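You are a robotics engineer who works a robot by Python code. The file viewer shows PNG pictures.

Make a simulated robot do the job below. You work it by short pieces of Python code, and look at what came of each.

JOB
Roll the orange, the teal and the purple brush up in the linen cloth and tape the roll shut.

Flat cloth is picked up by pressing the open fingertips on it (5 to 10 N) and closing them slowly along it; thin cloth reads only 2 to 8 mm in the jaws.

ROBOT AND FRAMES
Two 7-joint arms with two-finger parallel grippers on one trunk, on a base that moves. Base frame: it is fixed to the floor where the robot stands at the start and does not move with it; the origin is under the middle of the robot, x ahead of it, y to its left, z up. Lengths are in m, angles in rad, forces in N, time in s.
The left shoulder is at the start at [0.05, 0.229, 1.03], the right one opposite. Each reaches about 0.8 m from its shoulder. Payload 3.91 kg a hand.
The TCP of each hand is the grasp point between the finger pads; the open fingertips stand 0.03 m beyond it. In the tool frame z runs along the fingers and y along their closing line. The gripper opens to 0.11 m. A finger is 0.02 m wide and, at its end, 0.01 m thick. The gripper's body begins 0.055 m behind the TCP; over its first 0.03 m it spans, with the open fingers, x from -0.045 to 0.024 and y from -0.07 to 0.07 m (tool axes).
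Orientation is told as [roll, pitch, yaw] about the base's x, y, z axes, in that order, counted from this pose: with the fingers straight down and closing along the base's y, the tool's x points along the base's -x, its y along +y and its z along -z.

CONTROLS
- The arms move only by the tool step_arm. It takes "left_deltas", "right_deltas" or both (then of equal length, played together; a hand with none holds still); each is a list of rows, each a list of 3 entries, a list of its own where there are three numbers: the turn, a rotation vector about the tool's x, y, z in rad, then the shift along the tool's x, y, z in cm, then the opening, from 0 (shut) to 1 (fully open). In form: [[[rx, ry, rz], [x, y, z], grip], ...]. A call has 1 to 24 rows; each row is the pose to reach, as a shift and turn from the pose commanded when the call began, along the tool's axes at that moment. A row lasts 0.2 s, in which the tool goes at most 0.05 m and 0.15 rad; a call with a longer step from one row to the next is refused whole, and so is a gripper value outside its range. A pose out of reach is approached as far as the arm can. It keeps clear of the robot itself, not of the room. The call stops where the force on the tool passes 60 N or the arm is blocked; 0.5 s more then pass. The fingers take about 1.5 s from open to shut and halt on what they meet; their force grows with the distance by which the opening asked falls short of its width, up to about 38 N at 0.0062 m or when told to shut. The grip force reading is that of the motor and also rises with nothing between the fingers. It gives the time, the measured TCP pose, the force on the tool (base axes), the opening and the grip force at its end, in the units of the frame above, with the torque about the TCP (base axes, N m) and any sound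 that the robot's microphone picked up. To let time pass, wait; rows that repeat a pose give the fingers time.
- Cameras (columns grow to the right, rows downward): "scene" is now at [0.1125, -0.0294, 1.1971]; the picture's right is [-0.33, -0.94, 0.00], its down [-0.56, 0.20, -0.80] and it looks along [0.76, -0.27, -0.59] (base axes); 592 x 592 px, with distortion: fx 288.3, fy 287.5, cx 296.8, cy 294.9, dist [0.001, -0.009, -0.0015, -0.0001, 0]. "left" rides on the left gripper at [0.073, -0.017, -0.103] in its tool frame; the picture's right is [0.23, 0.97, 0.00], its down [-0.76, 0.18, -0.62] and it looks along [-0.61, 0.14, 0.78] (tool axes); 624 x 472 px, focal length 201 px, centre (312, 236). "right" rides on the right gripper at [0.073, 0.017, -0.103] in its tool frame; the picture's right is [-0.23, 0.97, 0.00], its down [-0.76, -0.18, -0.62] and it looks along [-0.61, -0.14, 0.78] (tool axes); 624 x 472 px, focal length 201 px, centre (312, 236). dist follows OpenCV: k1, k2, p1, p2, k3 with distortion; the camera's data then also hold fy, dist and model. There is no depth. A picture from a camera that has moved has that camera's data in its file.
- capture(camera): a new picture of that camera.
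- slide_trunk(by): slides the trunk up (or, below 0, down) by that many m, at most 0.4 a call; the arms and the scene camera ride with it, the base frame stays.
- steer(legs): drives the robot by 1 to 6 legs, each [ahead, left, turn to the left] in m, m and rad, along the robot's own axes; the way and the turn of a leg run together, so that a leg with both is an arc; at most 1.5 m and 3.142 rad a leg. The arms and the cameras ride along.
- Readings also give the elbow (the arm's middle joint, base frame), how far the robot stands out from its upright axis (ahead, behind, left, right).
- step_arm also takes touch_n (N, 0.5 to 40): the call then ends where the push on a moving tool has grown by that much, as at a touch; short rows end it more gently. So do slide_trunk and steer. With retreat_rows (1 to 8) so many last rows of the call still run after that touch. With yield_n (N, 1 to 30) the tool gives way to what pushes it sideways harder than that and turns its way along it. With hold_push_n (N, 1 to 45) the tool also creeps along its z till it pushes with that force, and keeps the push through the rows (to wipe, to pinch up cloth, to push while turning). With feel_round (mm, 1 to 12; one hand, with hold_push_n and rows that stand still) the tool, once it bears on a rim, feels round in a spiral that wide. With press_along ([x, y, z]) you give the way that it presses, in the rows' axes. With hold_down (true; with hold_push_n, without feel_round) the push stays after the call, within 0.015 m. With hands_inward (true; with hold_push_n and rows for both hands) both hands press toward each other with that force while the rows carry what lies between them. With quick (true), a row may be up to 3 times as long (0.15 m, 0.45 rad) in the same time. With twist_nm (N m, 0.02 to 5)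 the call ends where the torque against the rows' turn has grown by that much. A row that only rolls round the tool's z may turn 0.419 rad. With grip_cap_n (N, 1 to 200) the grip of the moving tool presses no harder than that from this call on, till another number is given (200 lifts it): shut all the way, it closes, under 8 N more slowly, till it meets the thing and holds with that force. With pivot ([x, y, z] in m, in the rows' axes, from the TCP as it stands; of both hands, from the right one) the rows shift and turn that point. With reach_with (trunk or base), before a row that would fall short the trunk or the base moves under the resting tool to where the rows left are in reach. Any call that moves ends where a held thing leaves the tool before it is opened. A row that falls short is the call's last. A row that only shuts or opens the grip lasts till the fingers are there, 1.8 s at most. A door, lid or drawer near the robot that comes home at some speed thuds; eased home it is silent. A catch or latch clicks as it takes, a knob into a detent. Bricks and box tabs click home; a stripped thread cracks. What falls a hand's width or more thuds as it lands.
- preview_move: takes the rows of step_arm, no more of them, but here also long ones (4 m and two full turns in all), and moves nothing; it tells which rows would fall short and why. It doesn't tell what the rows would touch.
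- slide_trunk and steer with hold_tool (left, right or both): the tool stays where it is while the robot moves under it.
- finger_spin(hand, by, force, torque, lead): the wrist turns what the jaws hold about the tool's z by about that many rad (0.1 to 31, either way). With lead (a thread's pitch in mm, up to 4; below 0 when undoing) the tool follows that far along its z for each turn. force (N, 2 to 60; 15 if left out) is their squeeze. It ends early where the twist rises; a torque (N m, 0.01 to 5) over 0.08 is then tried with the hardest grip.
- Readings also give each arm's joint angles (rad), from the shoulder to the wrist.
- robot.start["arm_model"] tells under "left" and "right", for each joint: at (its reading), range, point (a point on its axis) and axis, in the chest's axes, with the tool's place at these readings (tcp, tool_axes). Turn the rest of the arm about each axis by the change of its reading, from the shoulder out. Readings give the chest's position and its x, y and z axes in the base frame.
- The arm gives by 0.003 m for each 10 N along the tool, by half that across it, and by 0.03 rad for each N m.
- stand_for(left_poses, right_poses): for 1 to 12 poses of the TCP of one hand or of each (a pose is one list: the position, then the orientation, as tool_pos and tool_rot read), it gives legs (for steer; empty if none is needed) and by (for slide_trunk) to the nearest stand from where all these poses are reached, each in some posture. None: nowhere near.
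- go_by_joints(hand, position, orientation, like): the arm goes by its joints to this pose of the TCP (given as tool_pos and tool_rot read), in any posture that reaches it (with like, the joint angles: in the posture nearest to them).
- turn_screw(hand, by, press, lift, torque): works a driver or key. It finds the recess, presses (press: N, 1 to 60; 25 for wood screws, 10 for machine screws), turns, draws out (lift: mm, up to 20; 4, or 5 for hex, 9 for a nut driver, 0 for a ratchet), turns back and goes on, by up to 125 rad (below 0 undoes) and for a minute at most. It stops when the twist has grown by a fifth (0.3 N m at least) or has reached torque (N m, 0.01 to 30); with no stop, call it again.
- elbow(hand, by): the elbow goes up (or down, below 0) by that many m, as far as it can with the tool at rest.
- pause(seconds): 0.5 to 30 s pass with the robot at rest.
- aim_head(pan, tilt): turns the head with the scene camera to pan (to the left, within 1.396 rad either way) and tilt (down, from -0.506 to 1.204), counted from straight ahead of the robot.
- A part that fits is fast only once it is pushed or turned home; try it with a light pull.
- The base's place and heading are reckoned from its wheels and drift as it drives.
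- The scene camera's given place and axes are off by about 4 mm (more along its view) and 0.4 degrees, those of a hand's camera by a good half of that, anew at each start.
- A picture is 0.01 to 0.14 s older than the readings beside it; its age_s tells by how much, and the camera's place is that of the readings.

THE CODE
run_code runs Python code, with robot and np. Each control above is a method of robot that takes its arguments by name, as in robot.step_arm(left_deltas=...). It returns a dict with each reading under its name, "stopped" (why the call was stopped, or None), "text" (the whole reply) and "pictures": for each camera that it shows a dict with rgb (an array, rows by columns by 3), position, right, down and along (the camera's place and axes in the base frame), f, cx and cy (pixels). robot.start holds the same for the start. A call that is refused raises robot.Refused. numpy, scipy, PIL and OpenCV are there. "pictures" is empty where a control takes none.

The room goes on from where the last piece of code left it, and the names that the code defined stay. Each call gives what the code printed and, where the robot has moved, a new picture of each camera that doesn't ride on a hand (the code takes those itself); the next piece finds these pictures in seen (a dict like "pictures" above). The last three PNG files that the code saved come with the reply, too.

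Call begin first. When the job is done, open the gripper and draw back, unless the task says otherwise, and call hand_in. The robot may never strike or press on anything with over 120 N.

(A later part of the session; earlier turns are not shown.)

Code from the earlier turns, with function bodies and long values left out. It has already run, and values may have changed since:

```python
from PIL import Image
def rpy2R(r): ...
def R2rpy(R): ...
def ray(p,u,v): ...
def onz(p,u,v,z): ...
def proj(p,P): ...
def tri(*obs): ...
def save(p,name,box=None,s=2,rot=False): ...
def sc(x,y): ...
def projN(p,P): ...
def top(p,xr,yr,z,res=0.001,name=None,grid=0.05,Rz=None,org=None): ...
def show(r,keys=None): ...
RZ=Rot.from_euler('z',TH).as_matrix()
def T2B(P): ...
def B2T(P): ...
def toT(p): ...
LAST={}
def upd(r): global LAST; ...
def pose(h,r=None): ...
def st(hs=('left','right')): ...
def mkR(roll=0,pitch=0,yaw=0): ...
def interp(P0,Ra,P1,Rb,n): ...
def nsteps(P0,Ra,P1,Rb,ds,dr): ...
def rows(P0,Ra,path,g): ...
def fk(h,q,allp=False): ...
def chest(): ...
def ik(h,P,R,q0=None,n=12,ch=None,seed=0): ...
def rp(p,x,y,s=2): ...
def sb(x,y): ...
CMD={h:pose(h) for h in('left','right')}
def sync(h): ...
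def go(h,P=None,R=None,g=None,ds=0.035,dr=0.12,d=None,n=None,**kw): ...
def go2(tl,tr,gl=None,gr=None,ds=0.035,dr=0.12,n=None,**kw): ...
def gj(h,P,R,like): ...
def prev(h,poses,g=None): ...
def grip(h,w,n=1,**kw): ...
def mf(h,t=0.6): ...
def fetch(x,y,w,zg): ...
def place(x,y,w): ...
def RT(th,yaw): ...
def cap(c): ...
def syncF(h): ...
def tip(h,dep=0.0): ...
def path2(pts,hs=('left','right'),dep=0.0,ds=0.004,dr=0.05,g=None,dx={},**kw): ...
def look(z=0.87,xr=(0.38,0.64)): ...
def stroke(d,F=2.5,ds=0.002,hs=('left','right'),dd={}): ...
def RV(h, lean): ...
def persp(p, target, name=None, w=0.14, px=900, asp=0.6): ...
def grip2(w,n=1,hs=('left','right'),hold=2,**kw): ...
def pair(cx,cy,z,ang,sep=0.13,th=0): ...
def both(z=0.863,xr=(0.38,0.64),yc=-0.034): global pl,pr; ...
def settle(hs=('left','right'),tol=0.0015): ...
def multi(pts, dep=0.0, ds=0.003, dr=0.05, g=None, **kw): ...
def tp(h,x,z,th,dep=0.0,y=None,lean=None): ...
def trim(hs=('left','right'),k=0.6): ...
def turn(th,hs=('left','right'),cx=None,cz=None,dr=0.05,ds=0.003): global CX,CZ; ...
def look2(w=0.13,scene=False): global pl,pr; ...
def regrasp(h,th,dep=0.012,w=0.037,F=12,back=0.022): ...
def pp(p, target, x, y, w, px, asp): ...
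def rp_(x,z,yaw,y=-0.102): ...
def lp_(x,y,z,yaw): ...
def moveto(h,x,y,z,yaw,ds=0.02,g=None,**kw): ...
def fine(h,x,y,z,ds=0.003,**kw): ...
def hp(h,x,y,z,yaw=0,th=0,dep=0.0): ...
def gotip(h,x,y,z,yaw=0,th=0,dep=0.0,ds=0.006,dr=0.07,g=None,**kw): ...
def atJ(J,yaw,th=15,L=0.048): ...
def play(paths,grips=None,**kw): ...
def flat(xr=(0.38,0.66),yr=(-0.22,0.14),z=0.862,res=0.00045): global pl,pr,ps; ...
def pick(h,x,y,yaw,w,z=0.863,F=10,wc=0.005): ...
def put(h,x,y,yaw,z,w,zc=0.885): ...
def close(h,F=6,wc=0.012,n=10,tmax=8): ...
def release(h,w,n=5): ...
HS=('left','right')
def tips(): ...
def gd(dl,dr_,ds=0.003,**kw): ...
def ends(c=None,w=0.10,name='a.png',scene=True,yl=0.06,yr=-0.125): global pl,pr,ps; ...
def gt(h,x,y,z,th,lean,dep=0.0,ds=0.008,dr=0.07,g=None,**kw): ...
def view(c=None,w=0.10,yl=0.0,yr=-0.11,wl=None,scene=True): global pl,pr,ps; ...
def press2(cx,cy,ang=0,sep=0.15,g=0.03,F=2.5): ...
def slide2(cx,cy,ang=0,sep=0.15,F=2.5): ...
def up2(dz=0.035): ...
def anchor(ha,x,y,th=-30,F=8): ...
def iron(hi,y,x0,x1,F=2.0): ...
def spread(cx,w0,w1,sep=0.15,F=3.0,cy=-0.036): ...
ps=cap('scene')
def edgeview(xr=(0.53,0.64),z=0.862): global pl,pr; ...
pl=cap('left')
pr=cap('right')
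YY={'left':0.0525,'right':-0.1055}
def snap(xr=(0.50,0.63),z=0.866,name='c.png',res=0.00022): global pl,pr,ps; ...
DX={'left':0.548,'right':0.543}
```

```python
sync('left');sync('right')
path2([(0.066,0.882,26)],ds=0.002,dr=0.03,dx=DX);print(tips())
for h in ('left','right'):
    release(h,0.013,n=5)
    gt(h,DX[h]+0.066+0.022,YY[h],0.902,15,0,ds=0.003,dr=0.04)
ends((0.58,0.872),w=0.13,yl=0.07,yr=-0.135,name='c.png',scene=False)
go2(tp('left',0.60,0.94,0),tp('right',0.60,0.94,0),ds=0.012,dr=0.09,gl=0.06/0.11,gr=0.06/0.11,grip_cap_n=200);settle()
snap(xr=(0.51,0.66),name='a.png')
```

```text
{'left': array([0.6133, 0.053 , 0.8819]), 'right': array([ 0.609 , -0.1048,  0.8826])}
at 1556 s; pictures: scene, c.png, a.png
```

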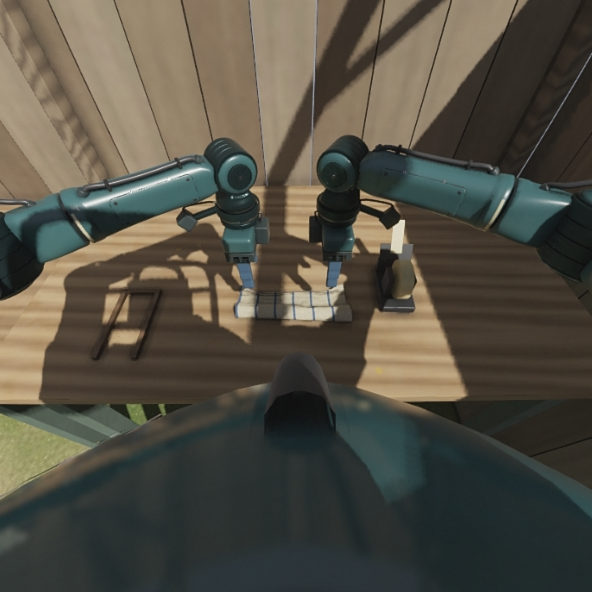

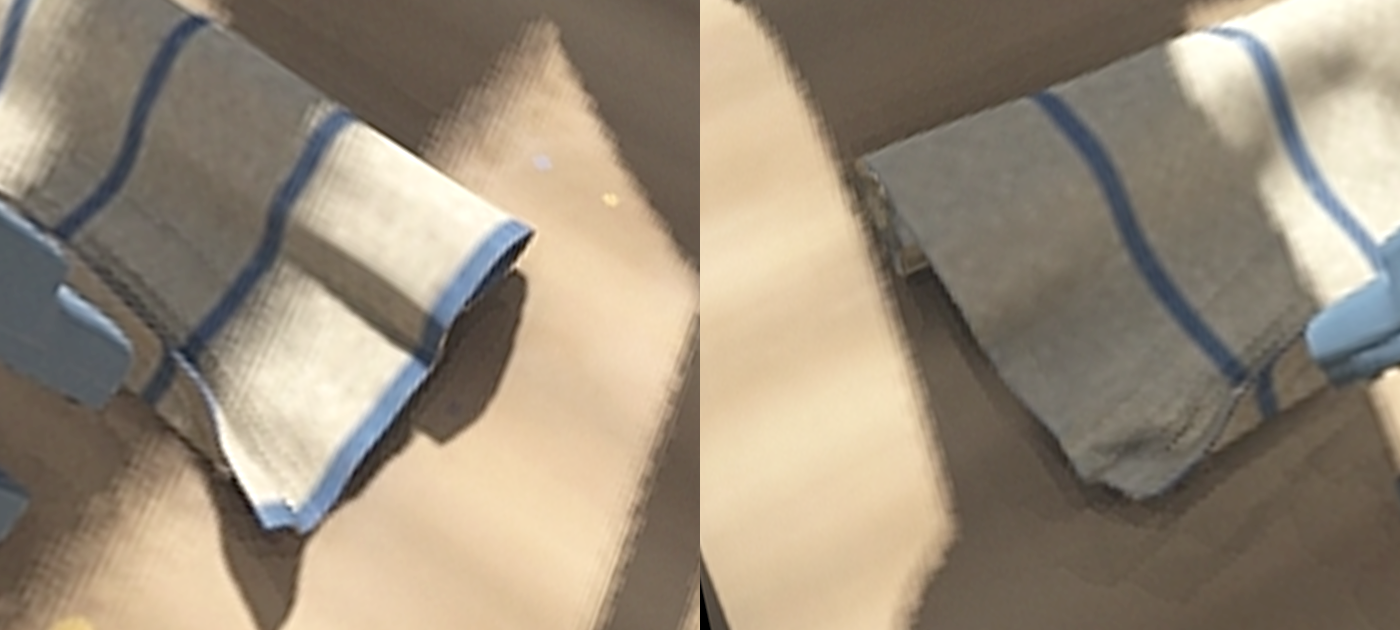

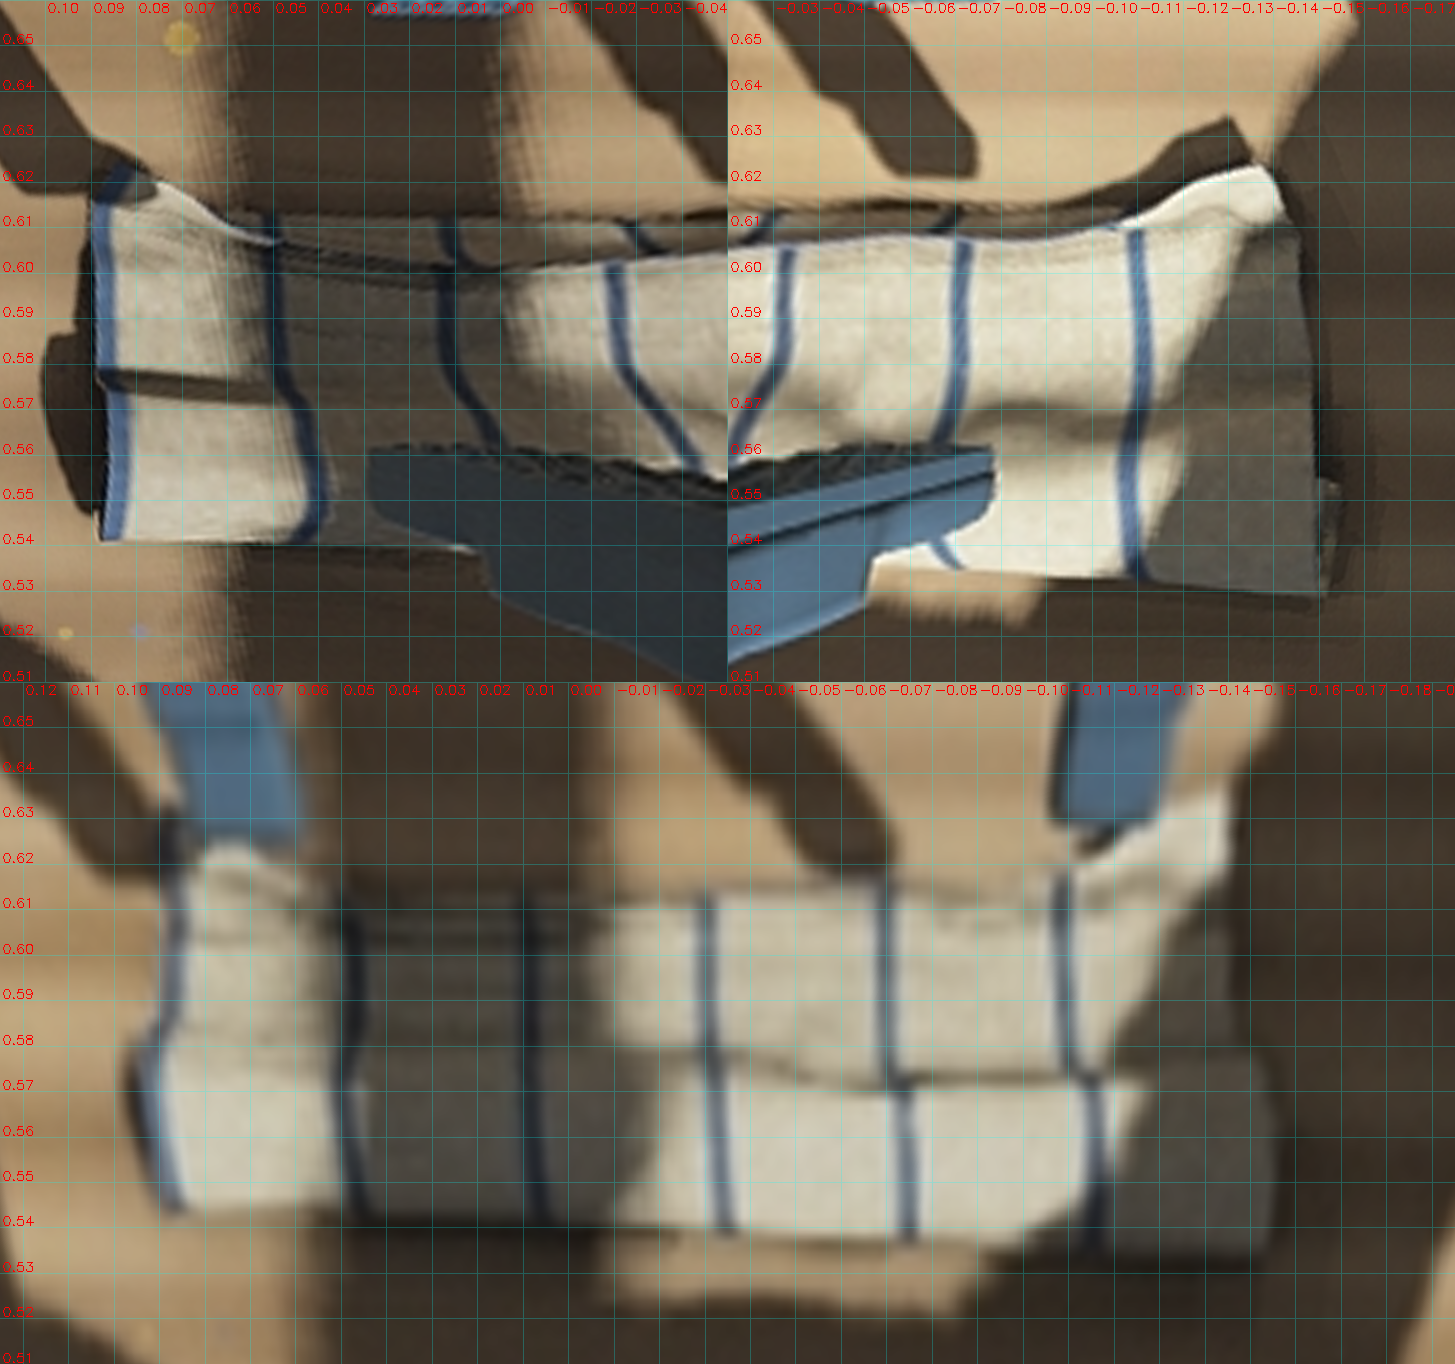

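```python
def iron(yl,yr,x0=0.589,x1=0.6155,F=8):
    go2(tp('left',x0,0.895,0,y=yl),tp('right',x0,0.895,0,y=yr),gl=0,gr=0,ds=0.015,grip_cap_n=20);settle();trim(k=0.6)
    a=tips()
    gd([x0-a['left'][0],0,0.868-a['left'][2]],[x0-a['right'][0],0,0.868-a['right'][2]],ds=0.005)
    a=tips();print(a)
    gd([x1-a['left'][0],0,0.866-a['left'][2]],[x1-a['right'][0],0,0.866-a['right'][2]],ds=0.003)
    print(tips())
    play({h:[CMD[h]]*14 for h in HS},hold_push_n=F)
    for h in HS: syncF(h)
    up2(0.032)
iron(0.062,-0.112)
go2(tp('left',0.60,0.94,0),tp('right',0.60,0.94,0),ds=0.012,dr=0.09)
snap(xr=(0.51,0.66),name='a.png')
```

```text
{'left': array([0.5903, 0.0636, 0.8677]), 'right': array([ 0.5881, -0.1128,  0.8684])}
{'left': array([0.616 , 0.0642, 0.8655]), 'right': array([ 0.6157, -0.112 ,  0.866 ])}
at 1569 s; pictures: scene, a.png
```

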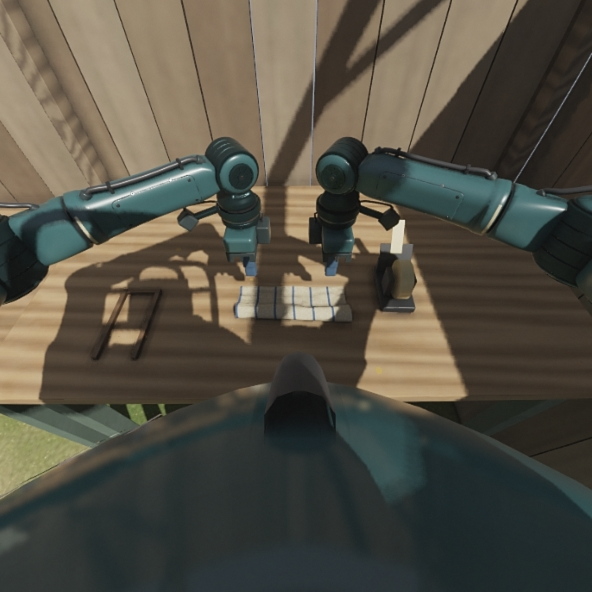

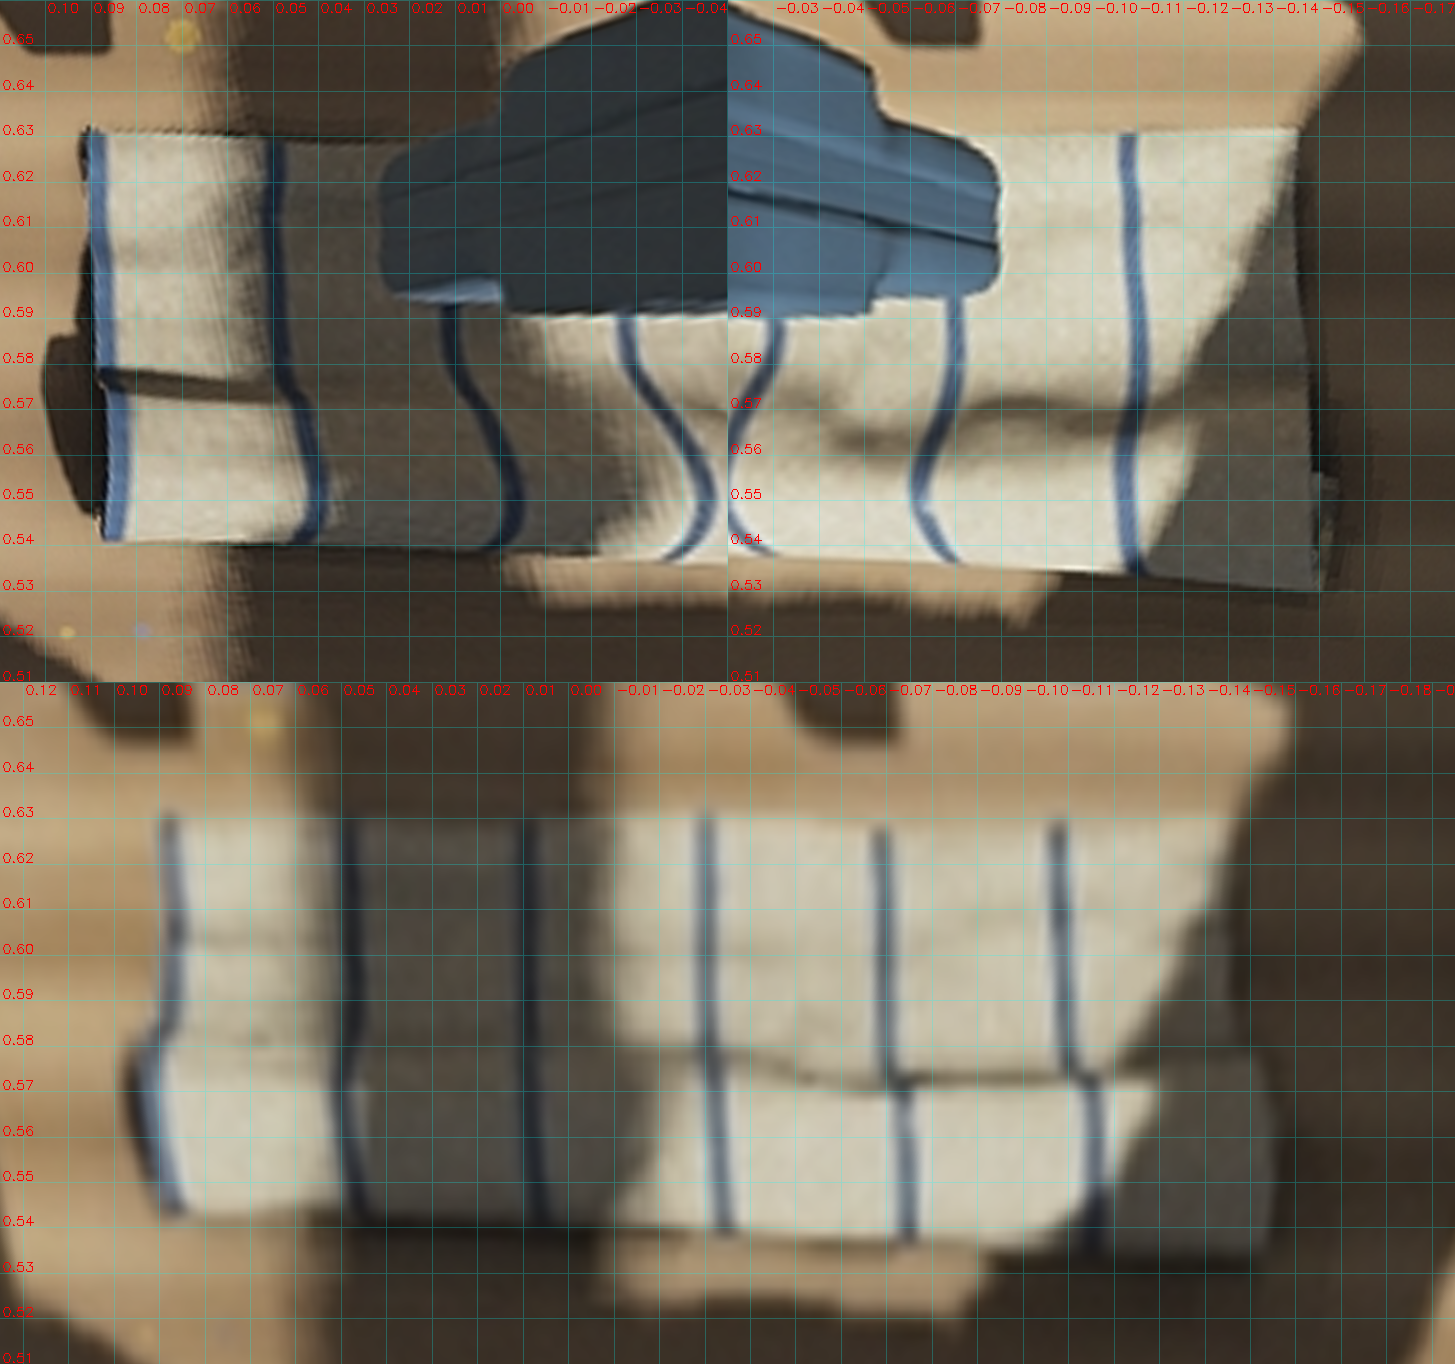

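```python
gt('left',0.555,0.085,0.915,0,45,g=0.08,grip_cap_n=200)
pl=cap('left');a=persp(pl,[0.557,0.08,0.870],w=0.07,px=700,asp=1.0)
gt('right',0.50,-0.14,0.95,0,0,g=0.08,grip_cap_n=200)
gt('right',0.49,-0.14,0.93,0,25,g=0.08)
pr=cap('right');b=persp(pr,[0.55,-0.14,0.870],w=0.07,px=700,asp=1.0)
Image.fromarray(np.hstack([a,b])).save('a.png')
persp(pl,[0.557,0.0,0.870],w=0.16,px=900,asp=0.9,name='b.png');print(pl['position'],pr['position'])
```

```text
[0.53520105 0.22772099 0.95819716] [ 0.47340625 -0.26290677  1.01860815]
at 1577 s; pictures: scene, a.png, b.png
```

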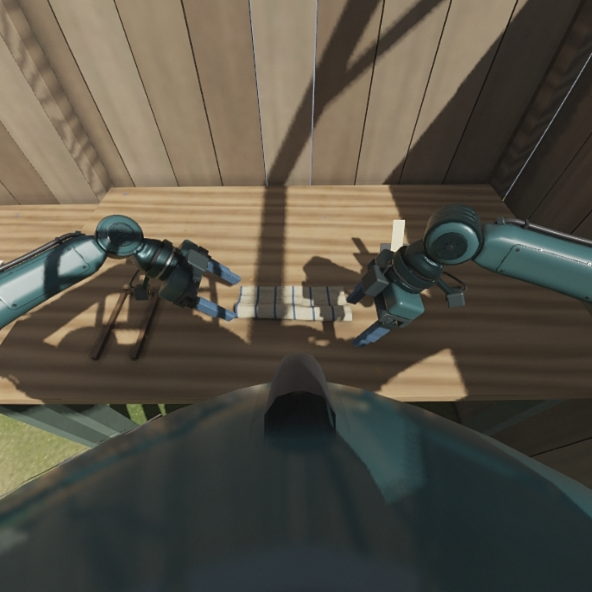

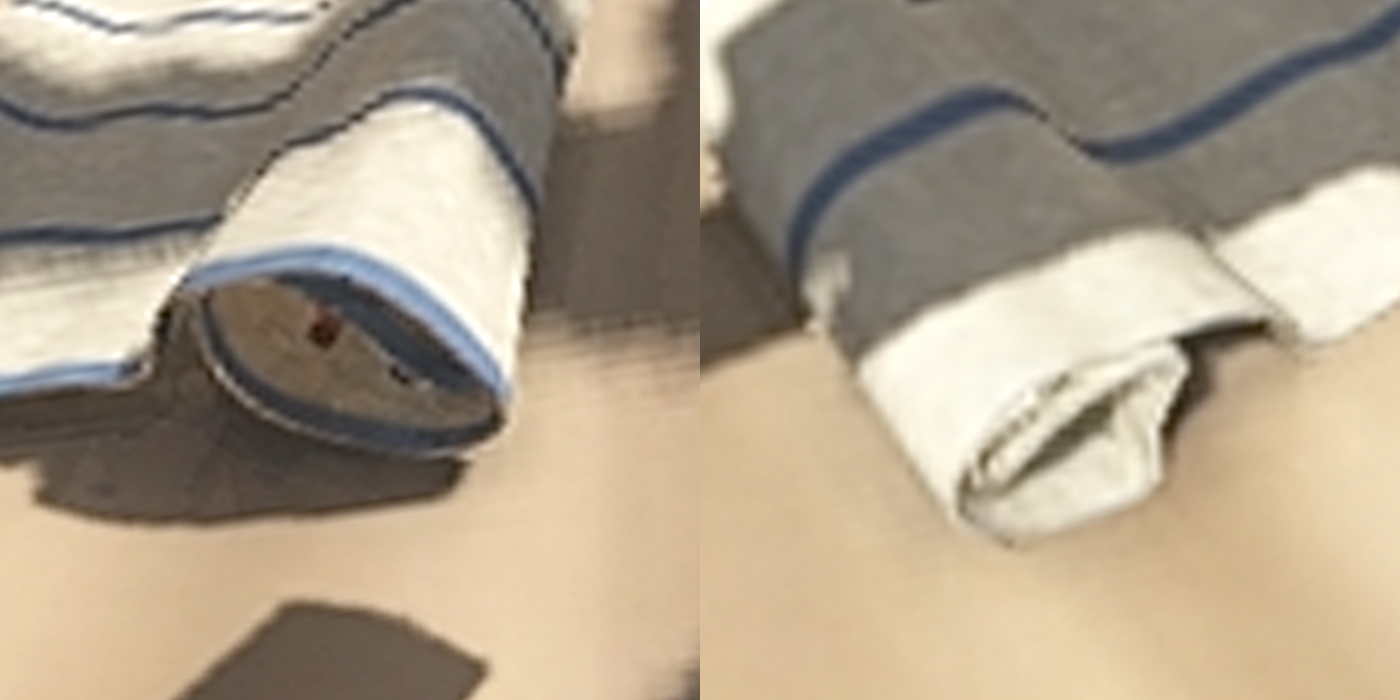

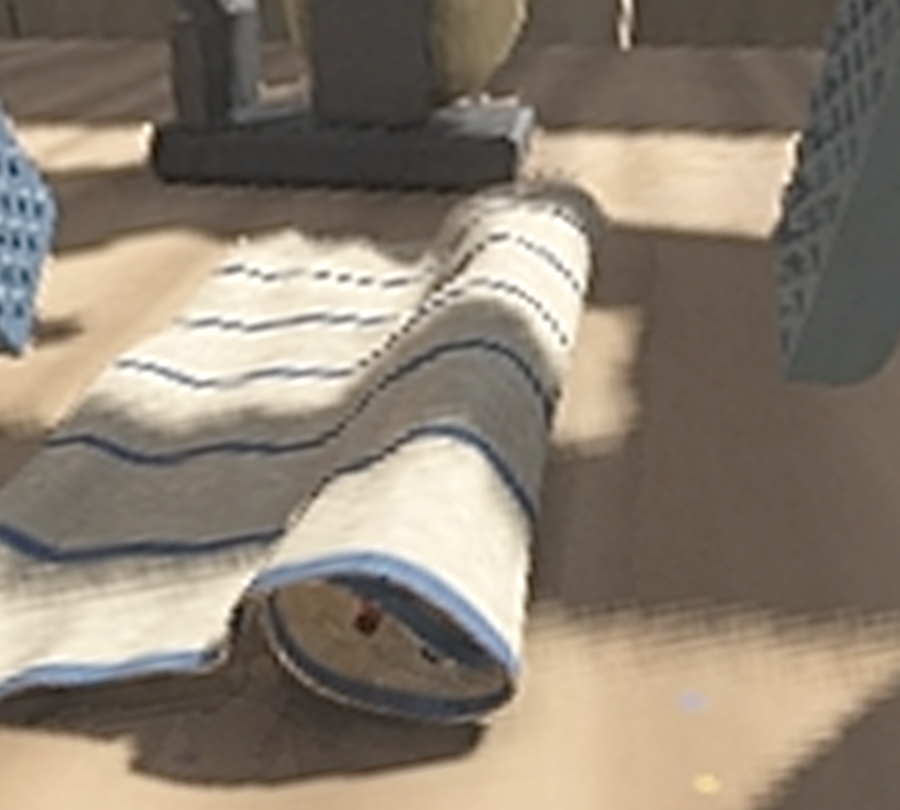

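```python
gt('right',0.53,-0.10,0.95,0,0,g=0.007,ds=0.012)
gt('right',0.557,-0.035,0.90,0,0,ds=0.012);settle(['right']);trim(['right'],0.7)
fine('right',0.557,-0.035,0.886,ds=0.003,touch_n=1.5);print(tip('right'))
play({'right':[CMD['right']]*14},hold_push_n=2.0);syncF('right');print(tip('right'));st(['right'])
def endv(cx,name='a.png',w=0.08):
    global pl,pr,ps
    pl=cap('left');pr=cap('right');ps=cap('scene')
    a=persp(pl,[cx,0.03,0.875],w=w*1.5,px=700,asp=1.0);b=persp(pr,[cx,-0.085,0.872],w=w*1.7,px=700,asp=1.0)
    c=top(ps,(cx-0.05,cx+0.09),(-0.18,0.135),0.868,res=0.000225,grid=0.02)[:,:1400]
    Image.fromarray(np.vstack([np.hstack([a,b]),c])).save(name)
endv(0.553)
```

```text
[ 0.5562 -0.0363  0.8848]
[ 0.5556 -0.0352  0.88  ]
right pos [ 0.5557 -0.0352  0.91  ] rpy [ 3.000e-03 -1.000e-03  1.572e+00] F [-0.4  0.   1.2] M [ 0.03  0.03 -0.01] open 0.0076 gf 0.4
  t 1585.2 stopped None
at 1585 s; pictures: scene, a.png
```

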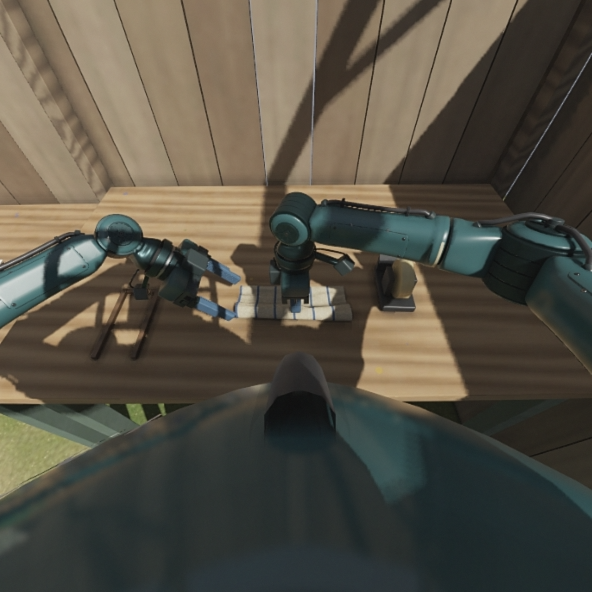

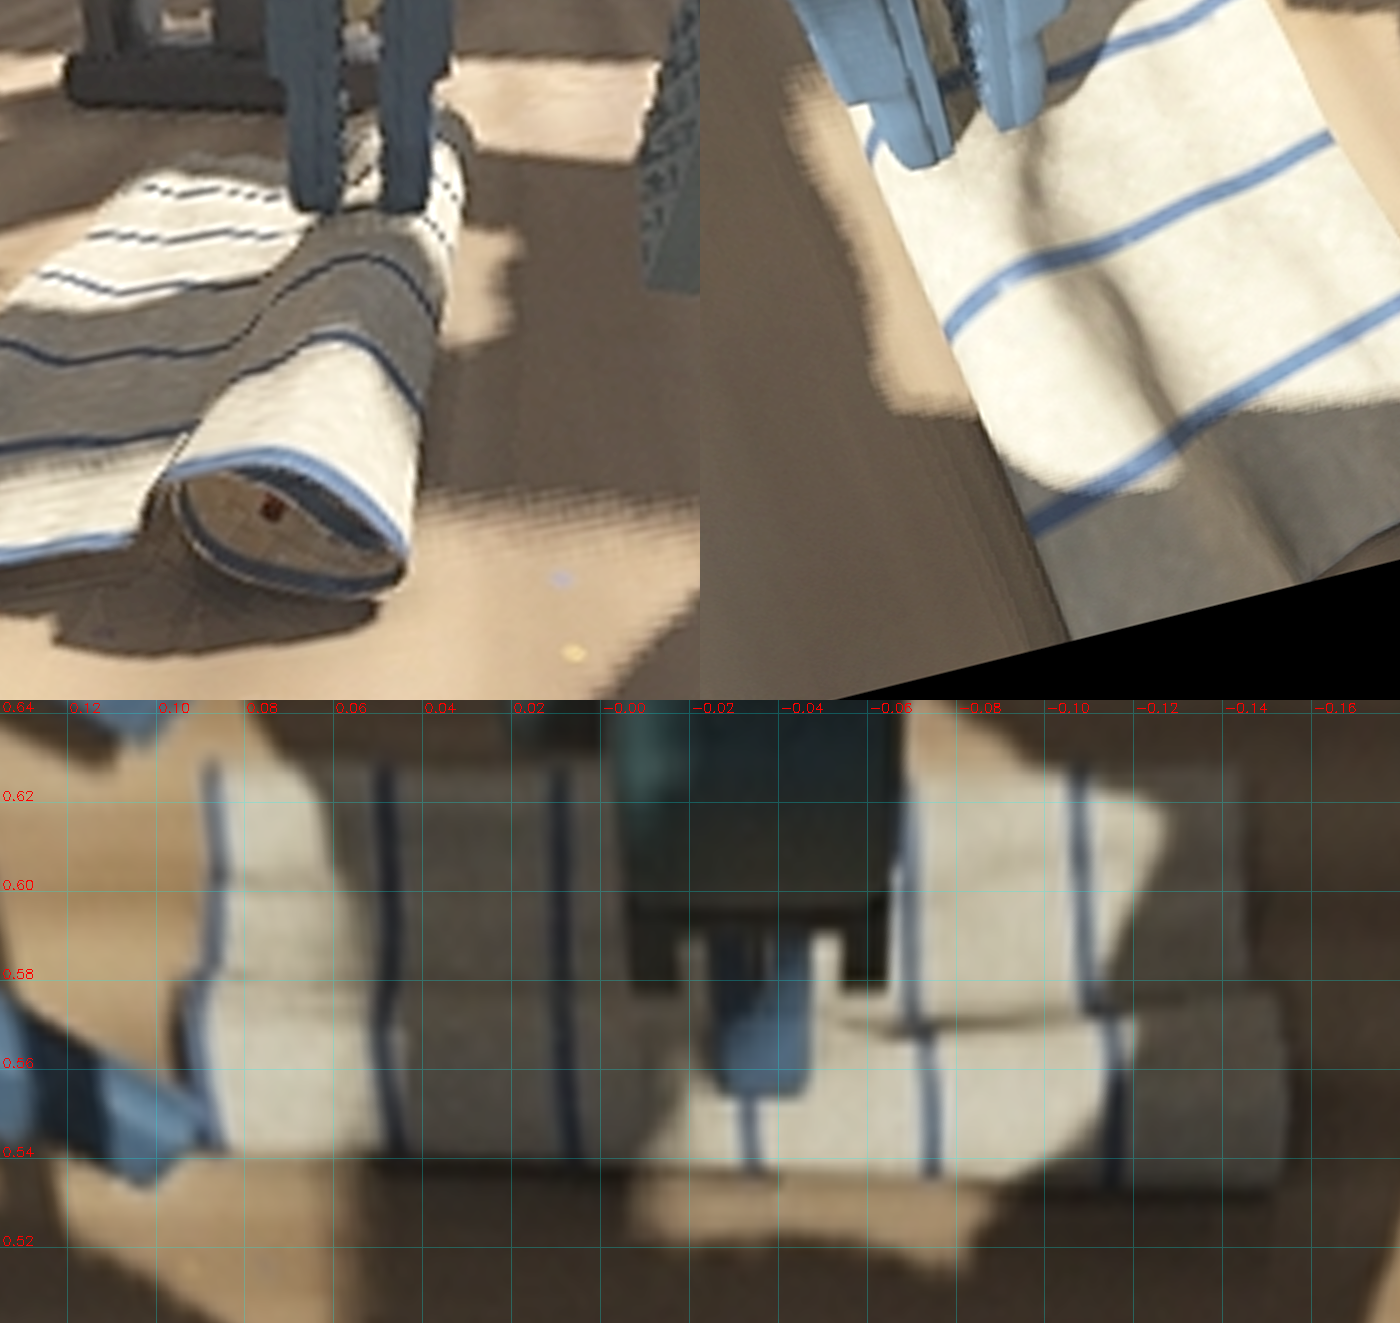

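```python
stroke(-0.020,F=2.0,ds=0.0015,hs=('right',));print(tip('right'));st(['right'])
endv(0.545)
```

```text
[ 0.5357 -0.0348  0.8769]
right pos [ 0.5358 -0.0349  0.9069] rpy [ 3.000e-03 -1.000e-03  1.572e+00] F [0.8 0.5 0.8] M [ 0.01 -0.01 -0.02] open 0.0065 gf 0.4
  t 1588.5 stopped None
at 1589 s; pictures: scene, a.png
```

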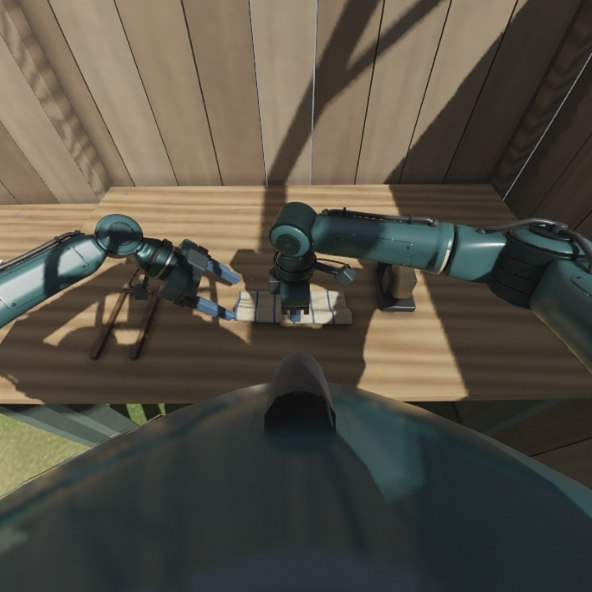

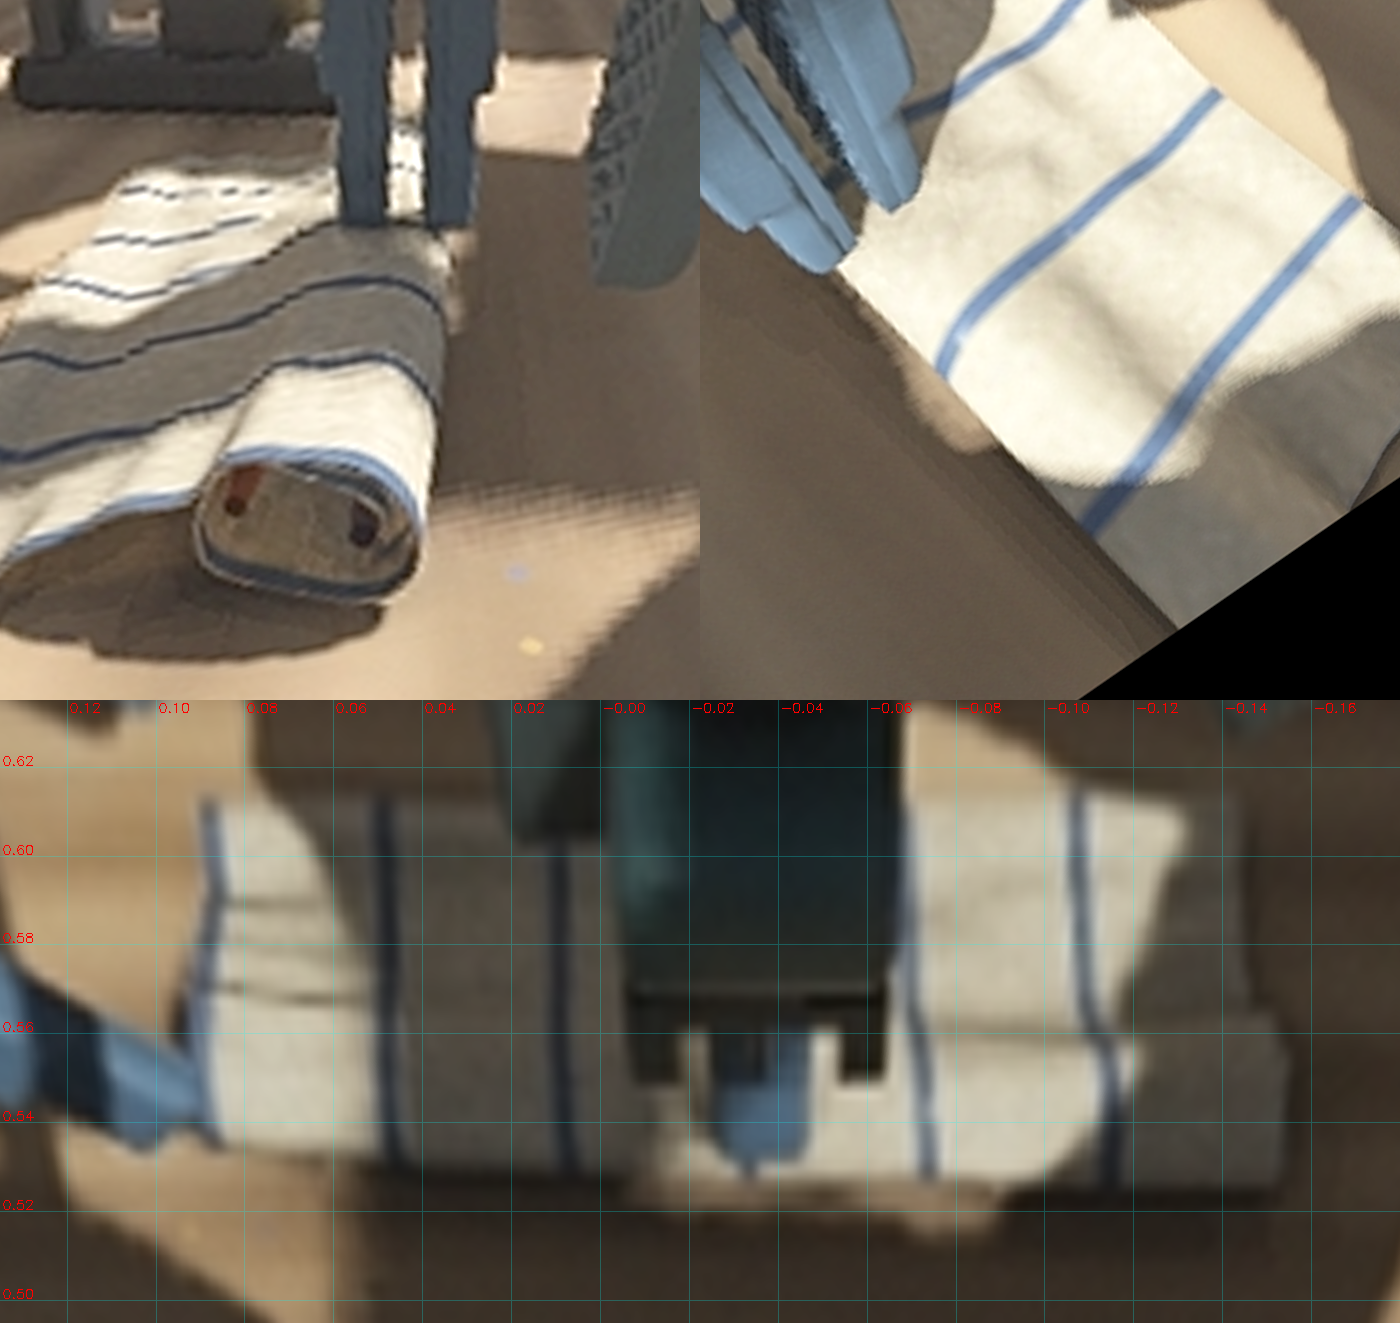

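```python
stroke(-0.018,F=2.0,ds=0.0015,hs=('right',));print(tip('right'));st(['right'])
endv(0.537)
```

```text
[ 0.5192 -0.0363  0.8726]
right pos [ 0.5192 -0.0363  0.9026] rpy [-0.002  0.     1.572] F [ 0.8 -0.   2.4] M [ 0.02 -0.03  0.06] open 0.0065 gf 0.1
  t 1592.0 stopped None
at 1592 s; pictures: scene, a.png
```

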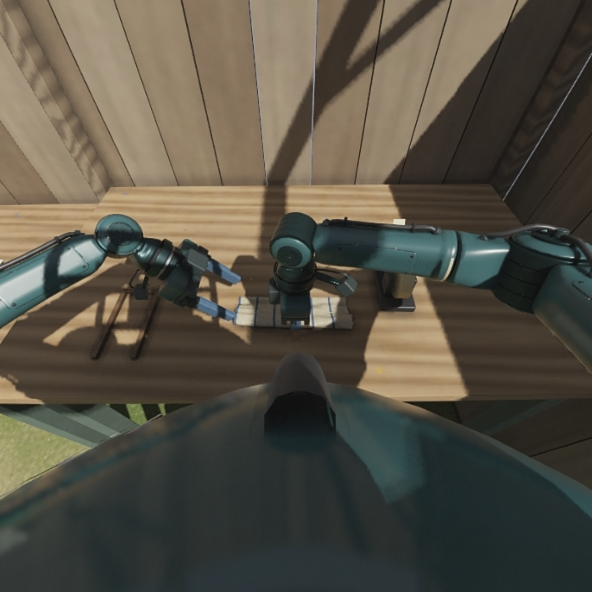

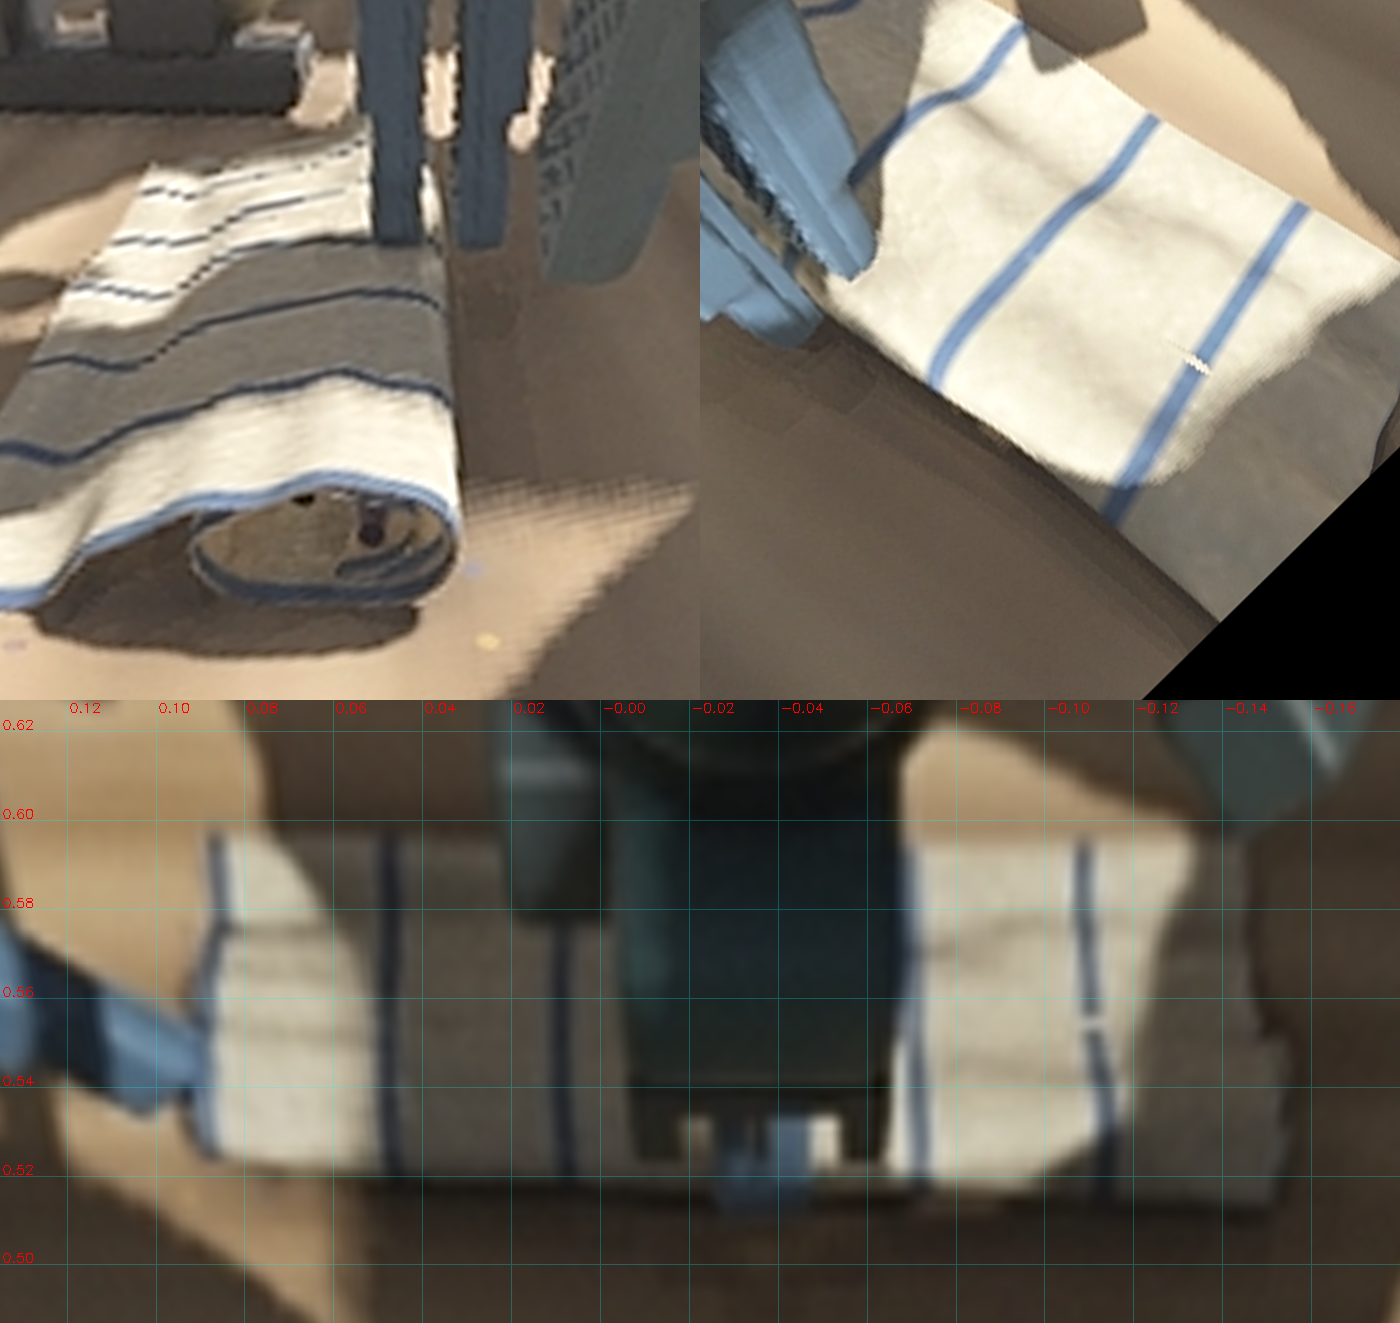

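```python
go('right',d=[0,0,0.03],ds=0.004);sync('right')
gt('right',0.535,-0.08,0.93,0,0,ds=0.012)
gt('left',0.54,0.085,0.915,0,45)
endv(0.537)
persp(pl,[0.537,0.08,0.870],w=0.07,px=900,asp=0.7,name='b.png')
persp(pr,[0.54,-0.135,0.870],w=0.09,px=900,asp=0.8,name='c.png')
```

```text
at 1598 s; pictures: scene, a.png, b.png, c.png
```

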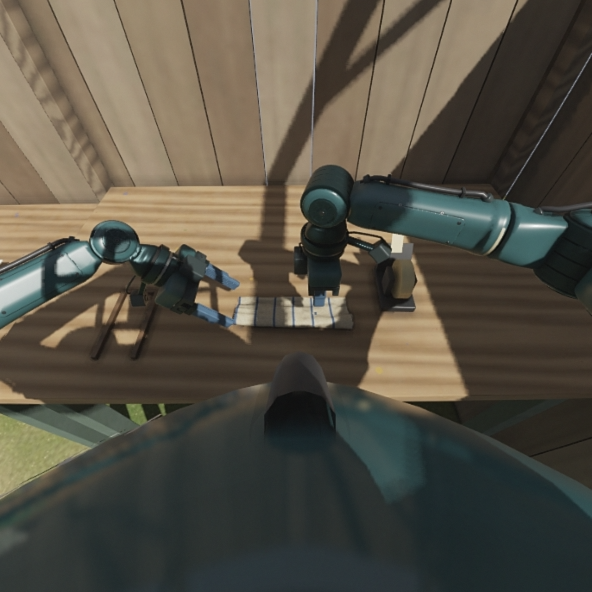

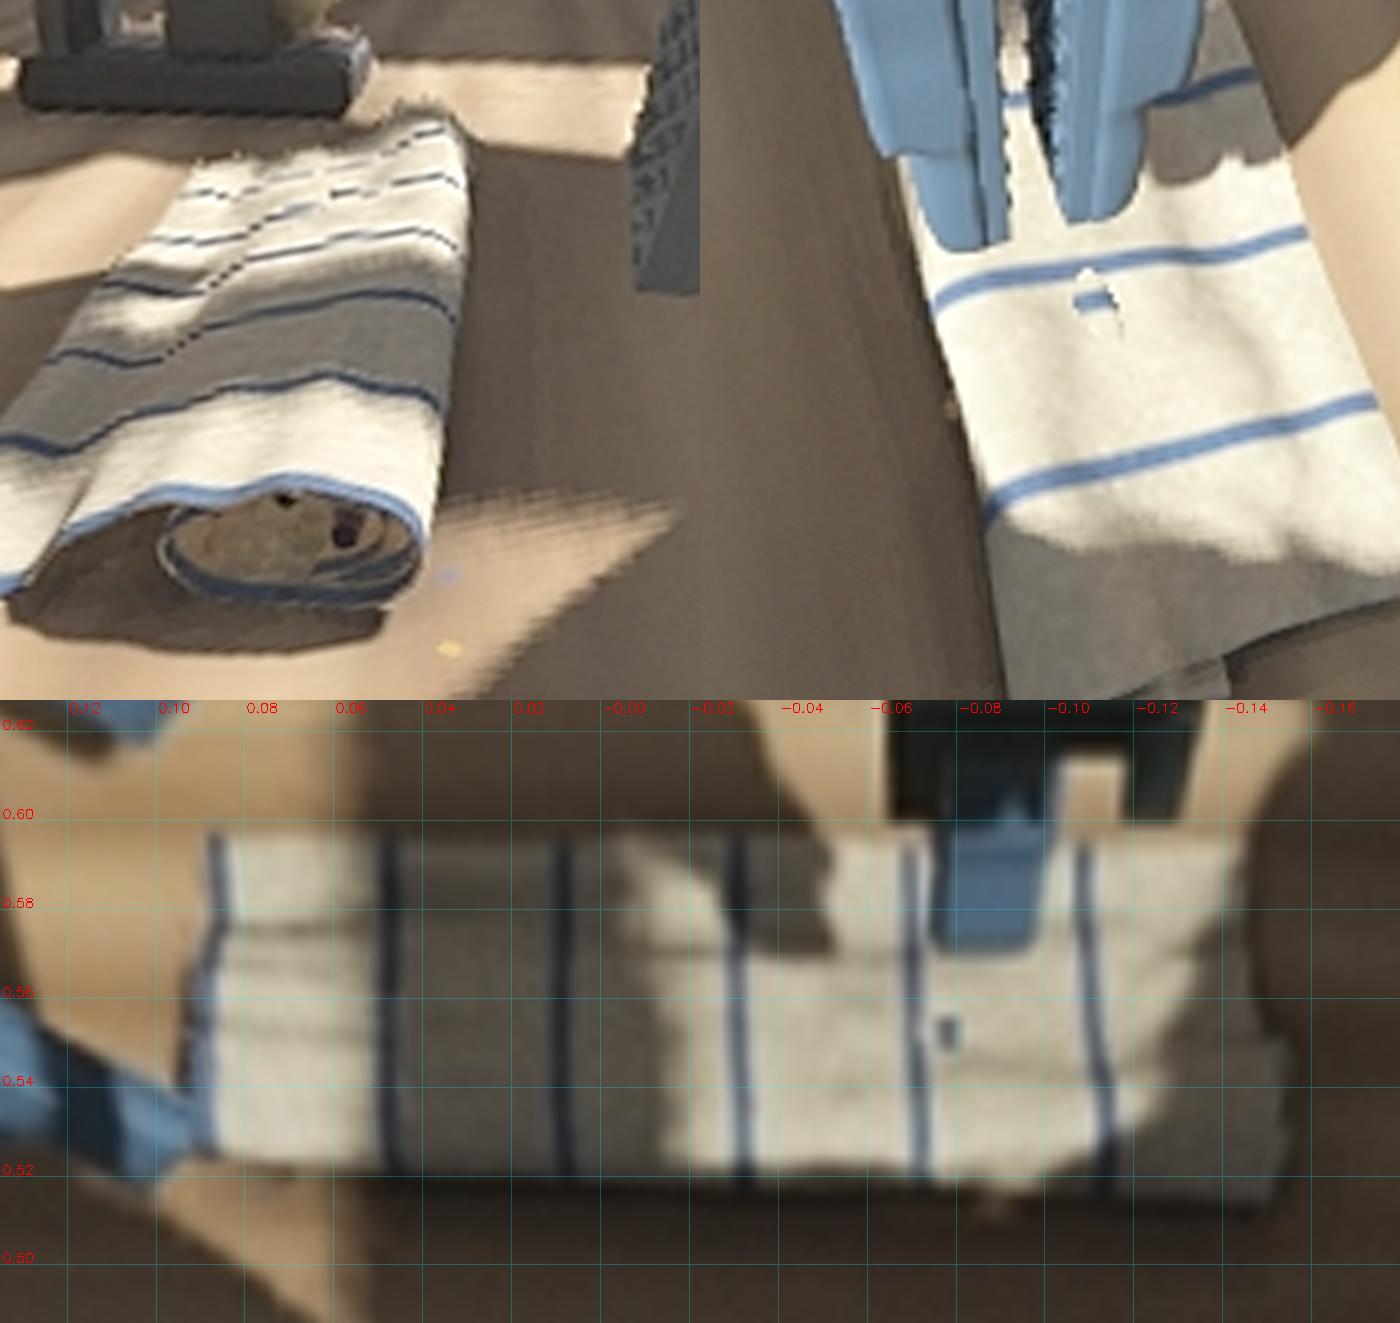

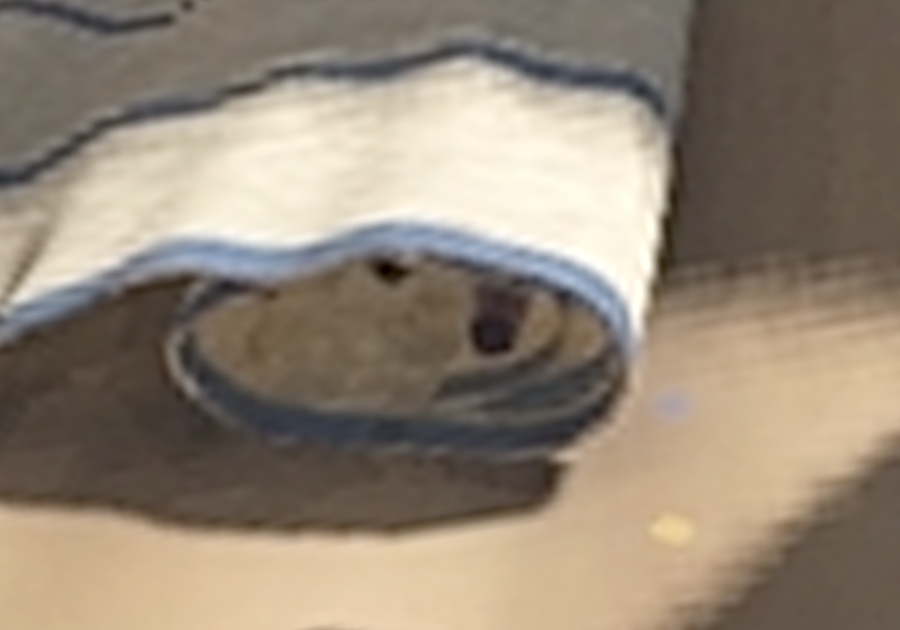

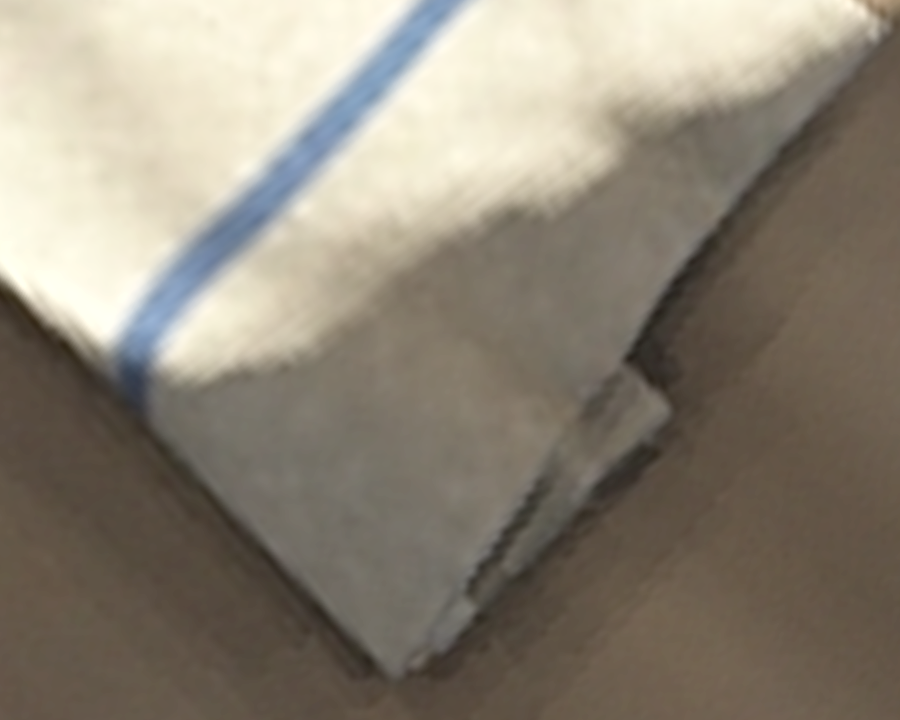

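```python
def tread(x0,d,F=1.6,y=-0.035,h='right'):
    gt(h,x0,y,0.892,0,0,ds=0.012);trim([h],0.7)
    fine(h,x0,y,0.881,ds=0.003,touch_n=1.2)
    play({h:[CMD[h]]*14},hold_push_n=F);syncF(h);print('on',tip(h))
    for k in range(2):
        stroke(d/2,F=F,ds=0.0015,hs=(h,));print(tip(h),(RZ.T@LAST[h+'_force']).round(1))
tread(0.539,-0.034)
endv(0.522,name='c.png')
go('right',d=[0,0,0.03],ds=0.004);sync('right')
gt('right',0.52,-0.08,0.93,0,0,ds=0.012)
gt('left',0.522,0.085,0.915,0,45)
endv(0.522)
persp(pl,[0.522,0.08,0.870],w=0.07,px=900,asp=0.7,name='b.png')
```

```text
on [ 0.5393 -0.0352  0.8729]
[ 0.5241 -0.0351  0.8722] [1.2 0.2 2.5]
[ 0.5068 -0.0361  0.8735] [1.  0.6 1.8]
at 1615 s; pictures: scene, c.png, a.png, b.png
```

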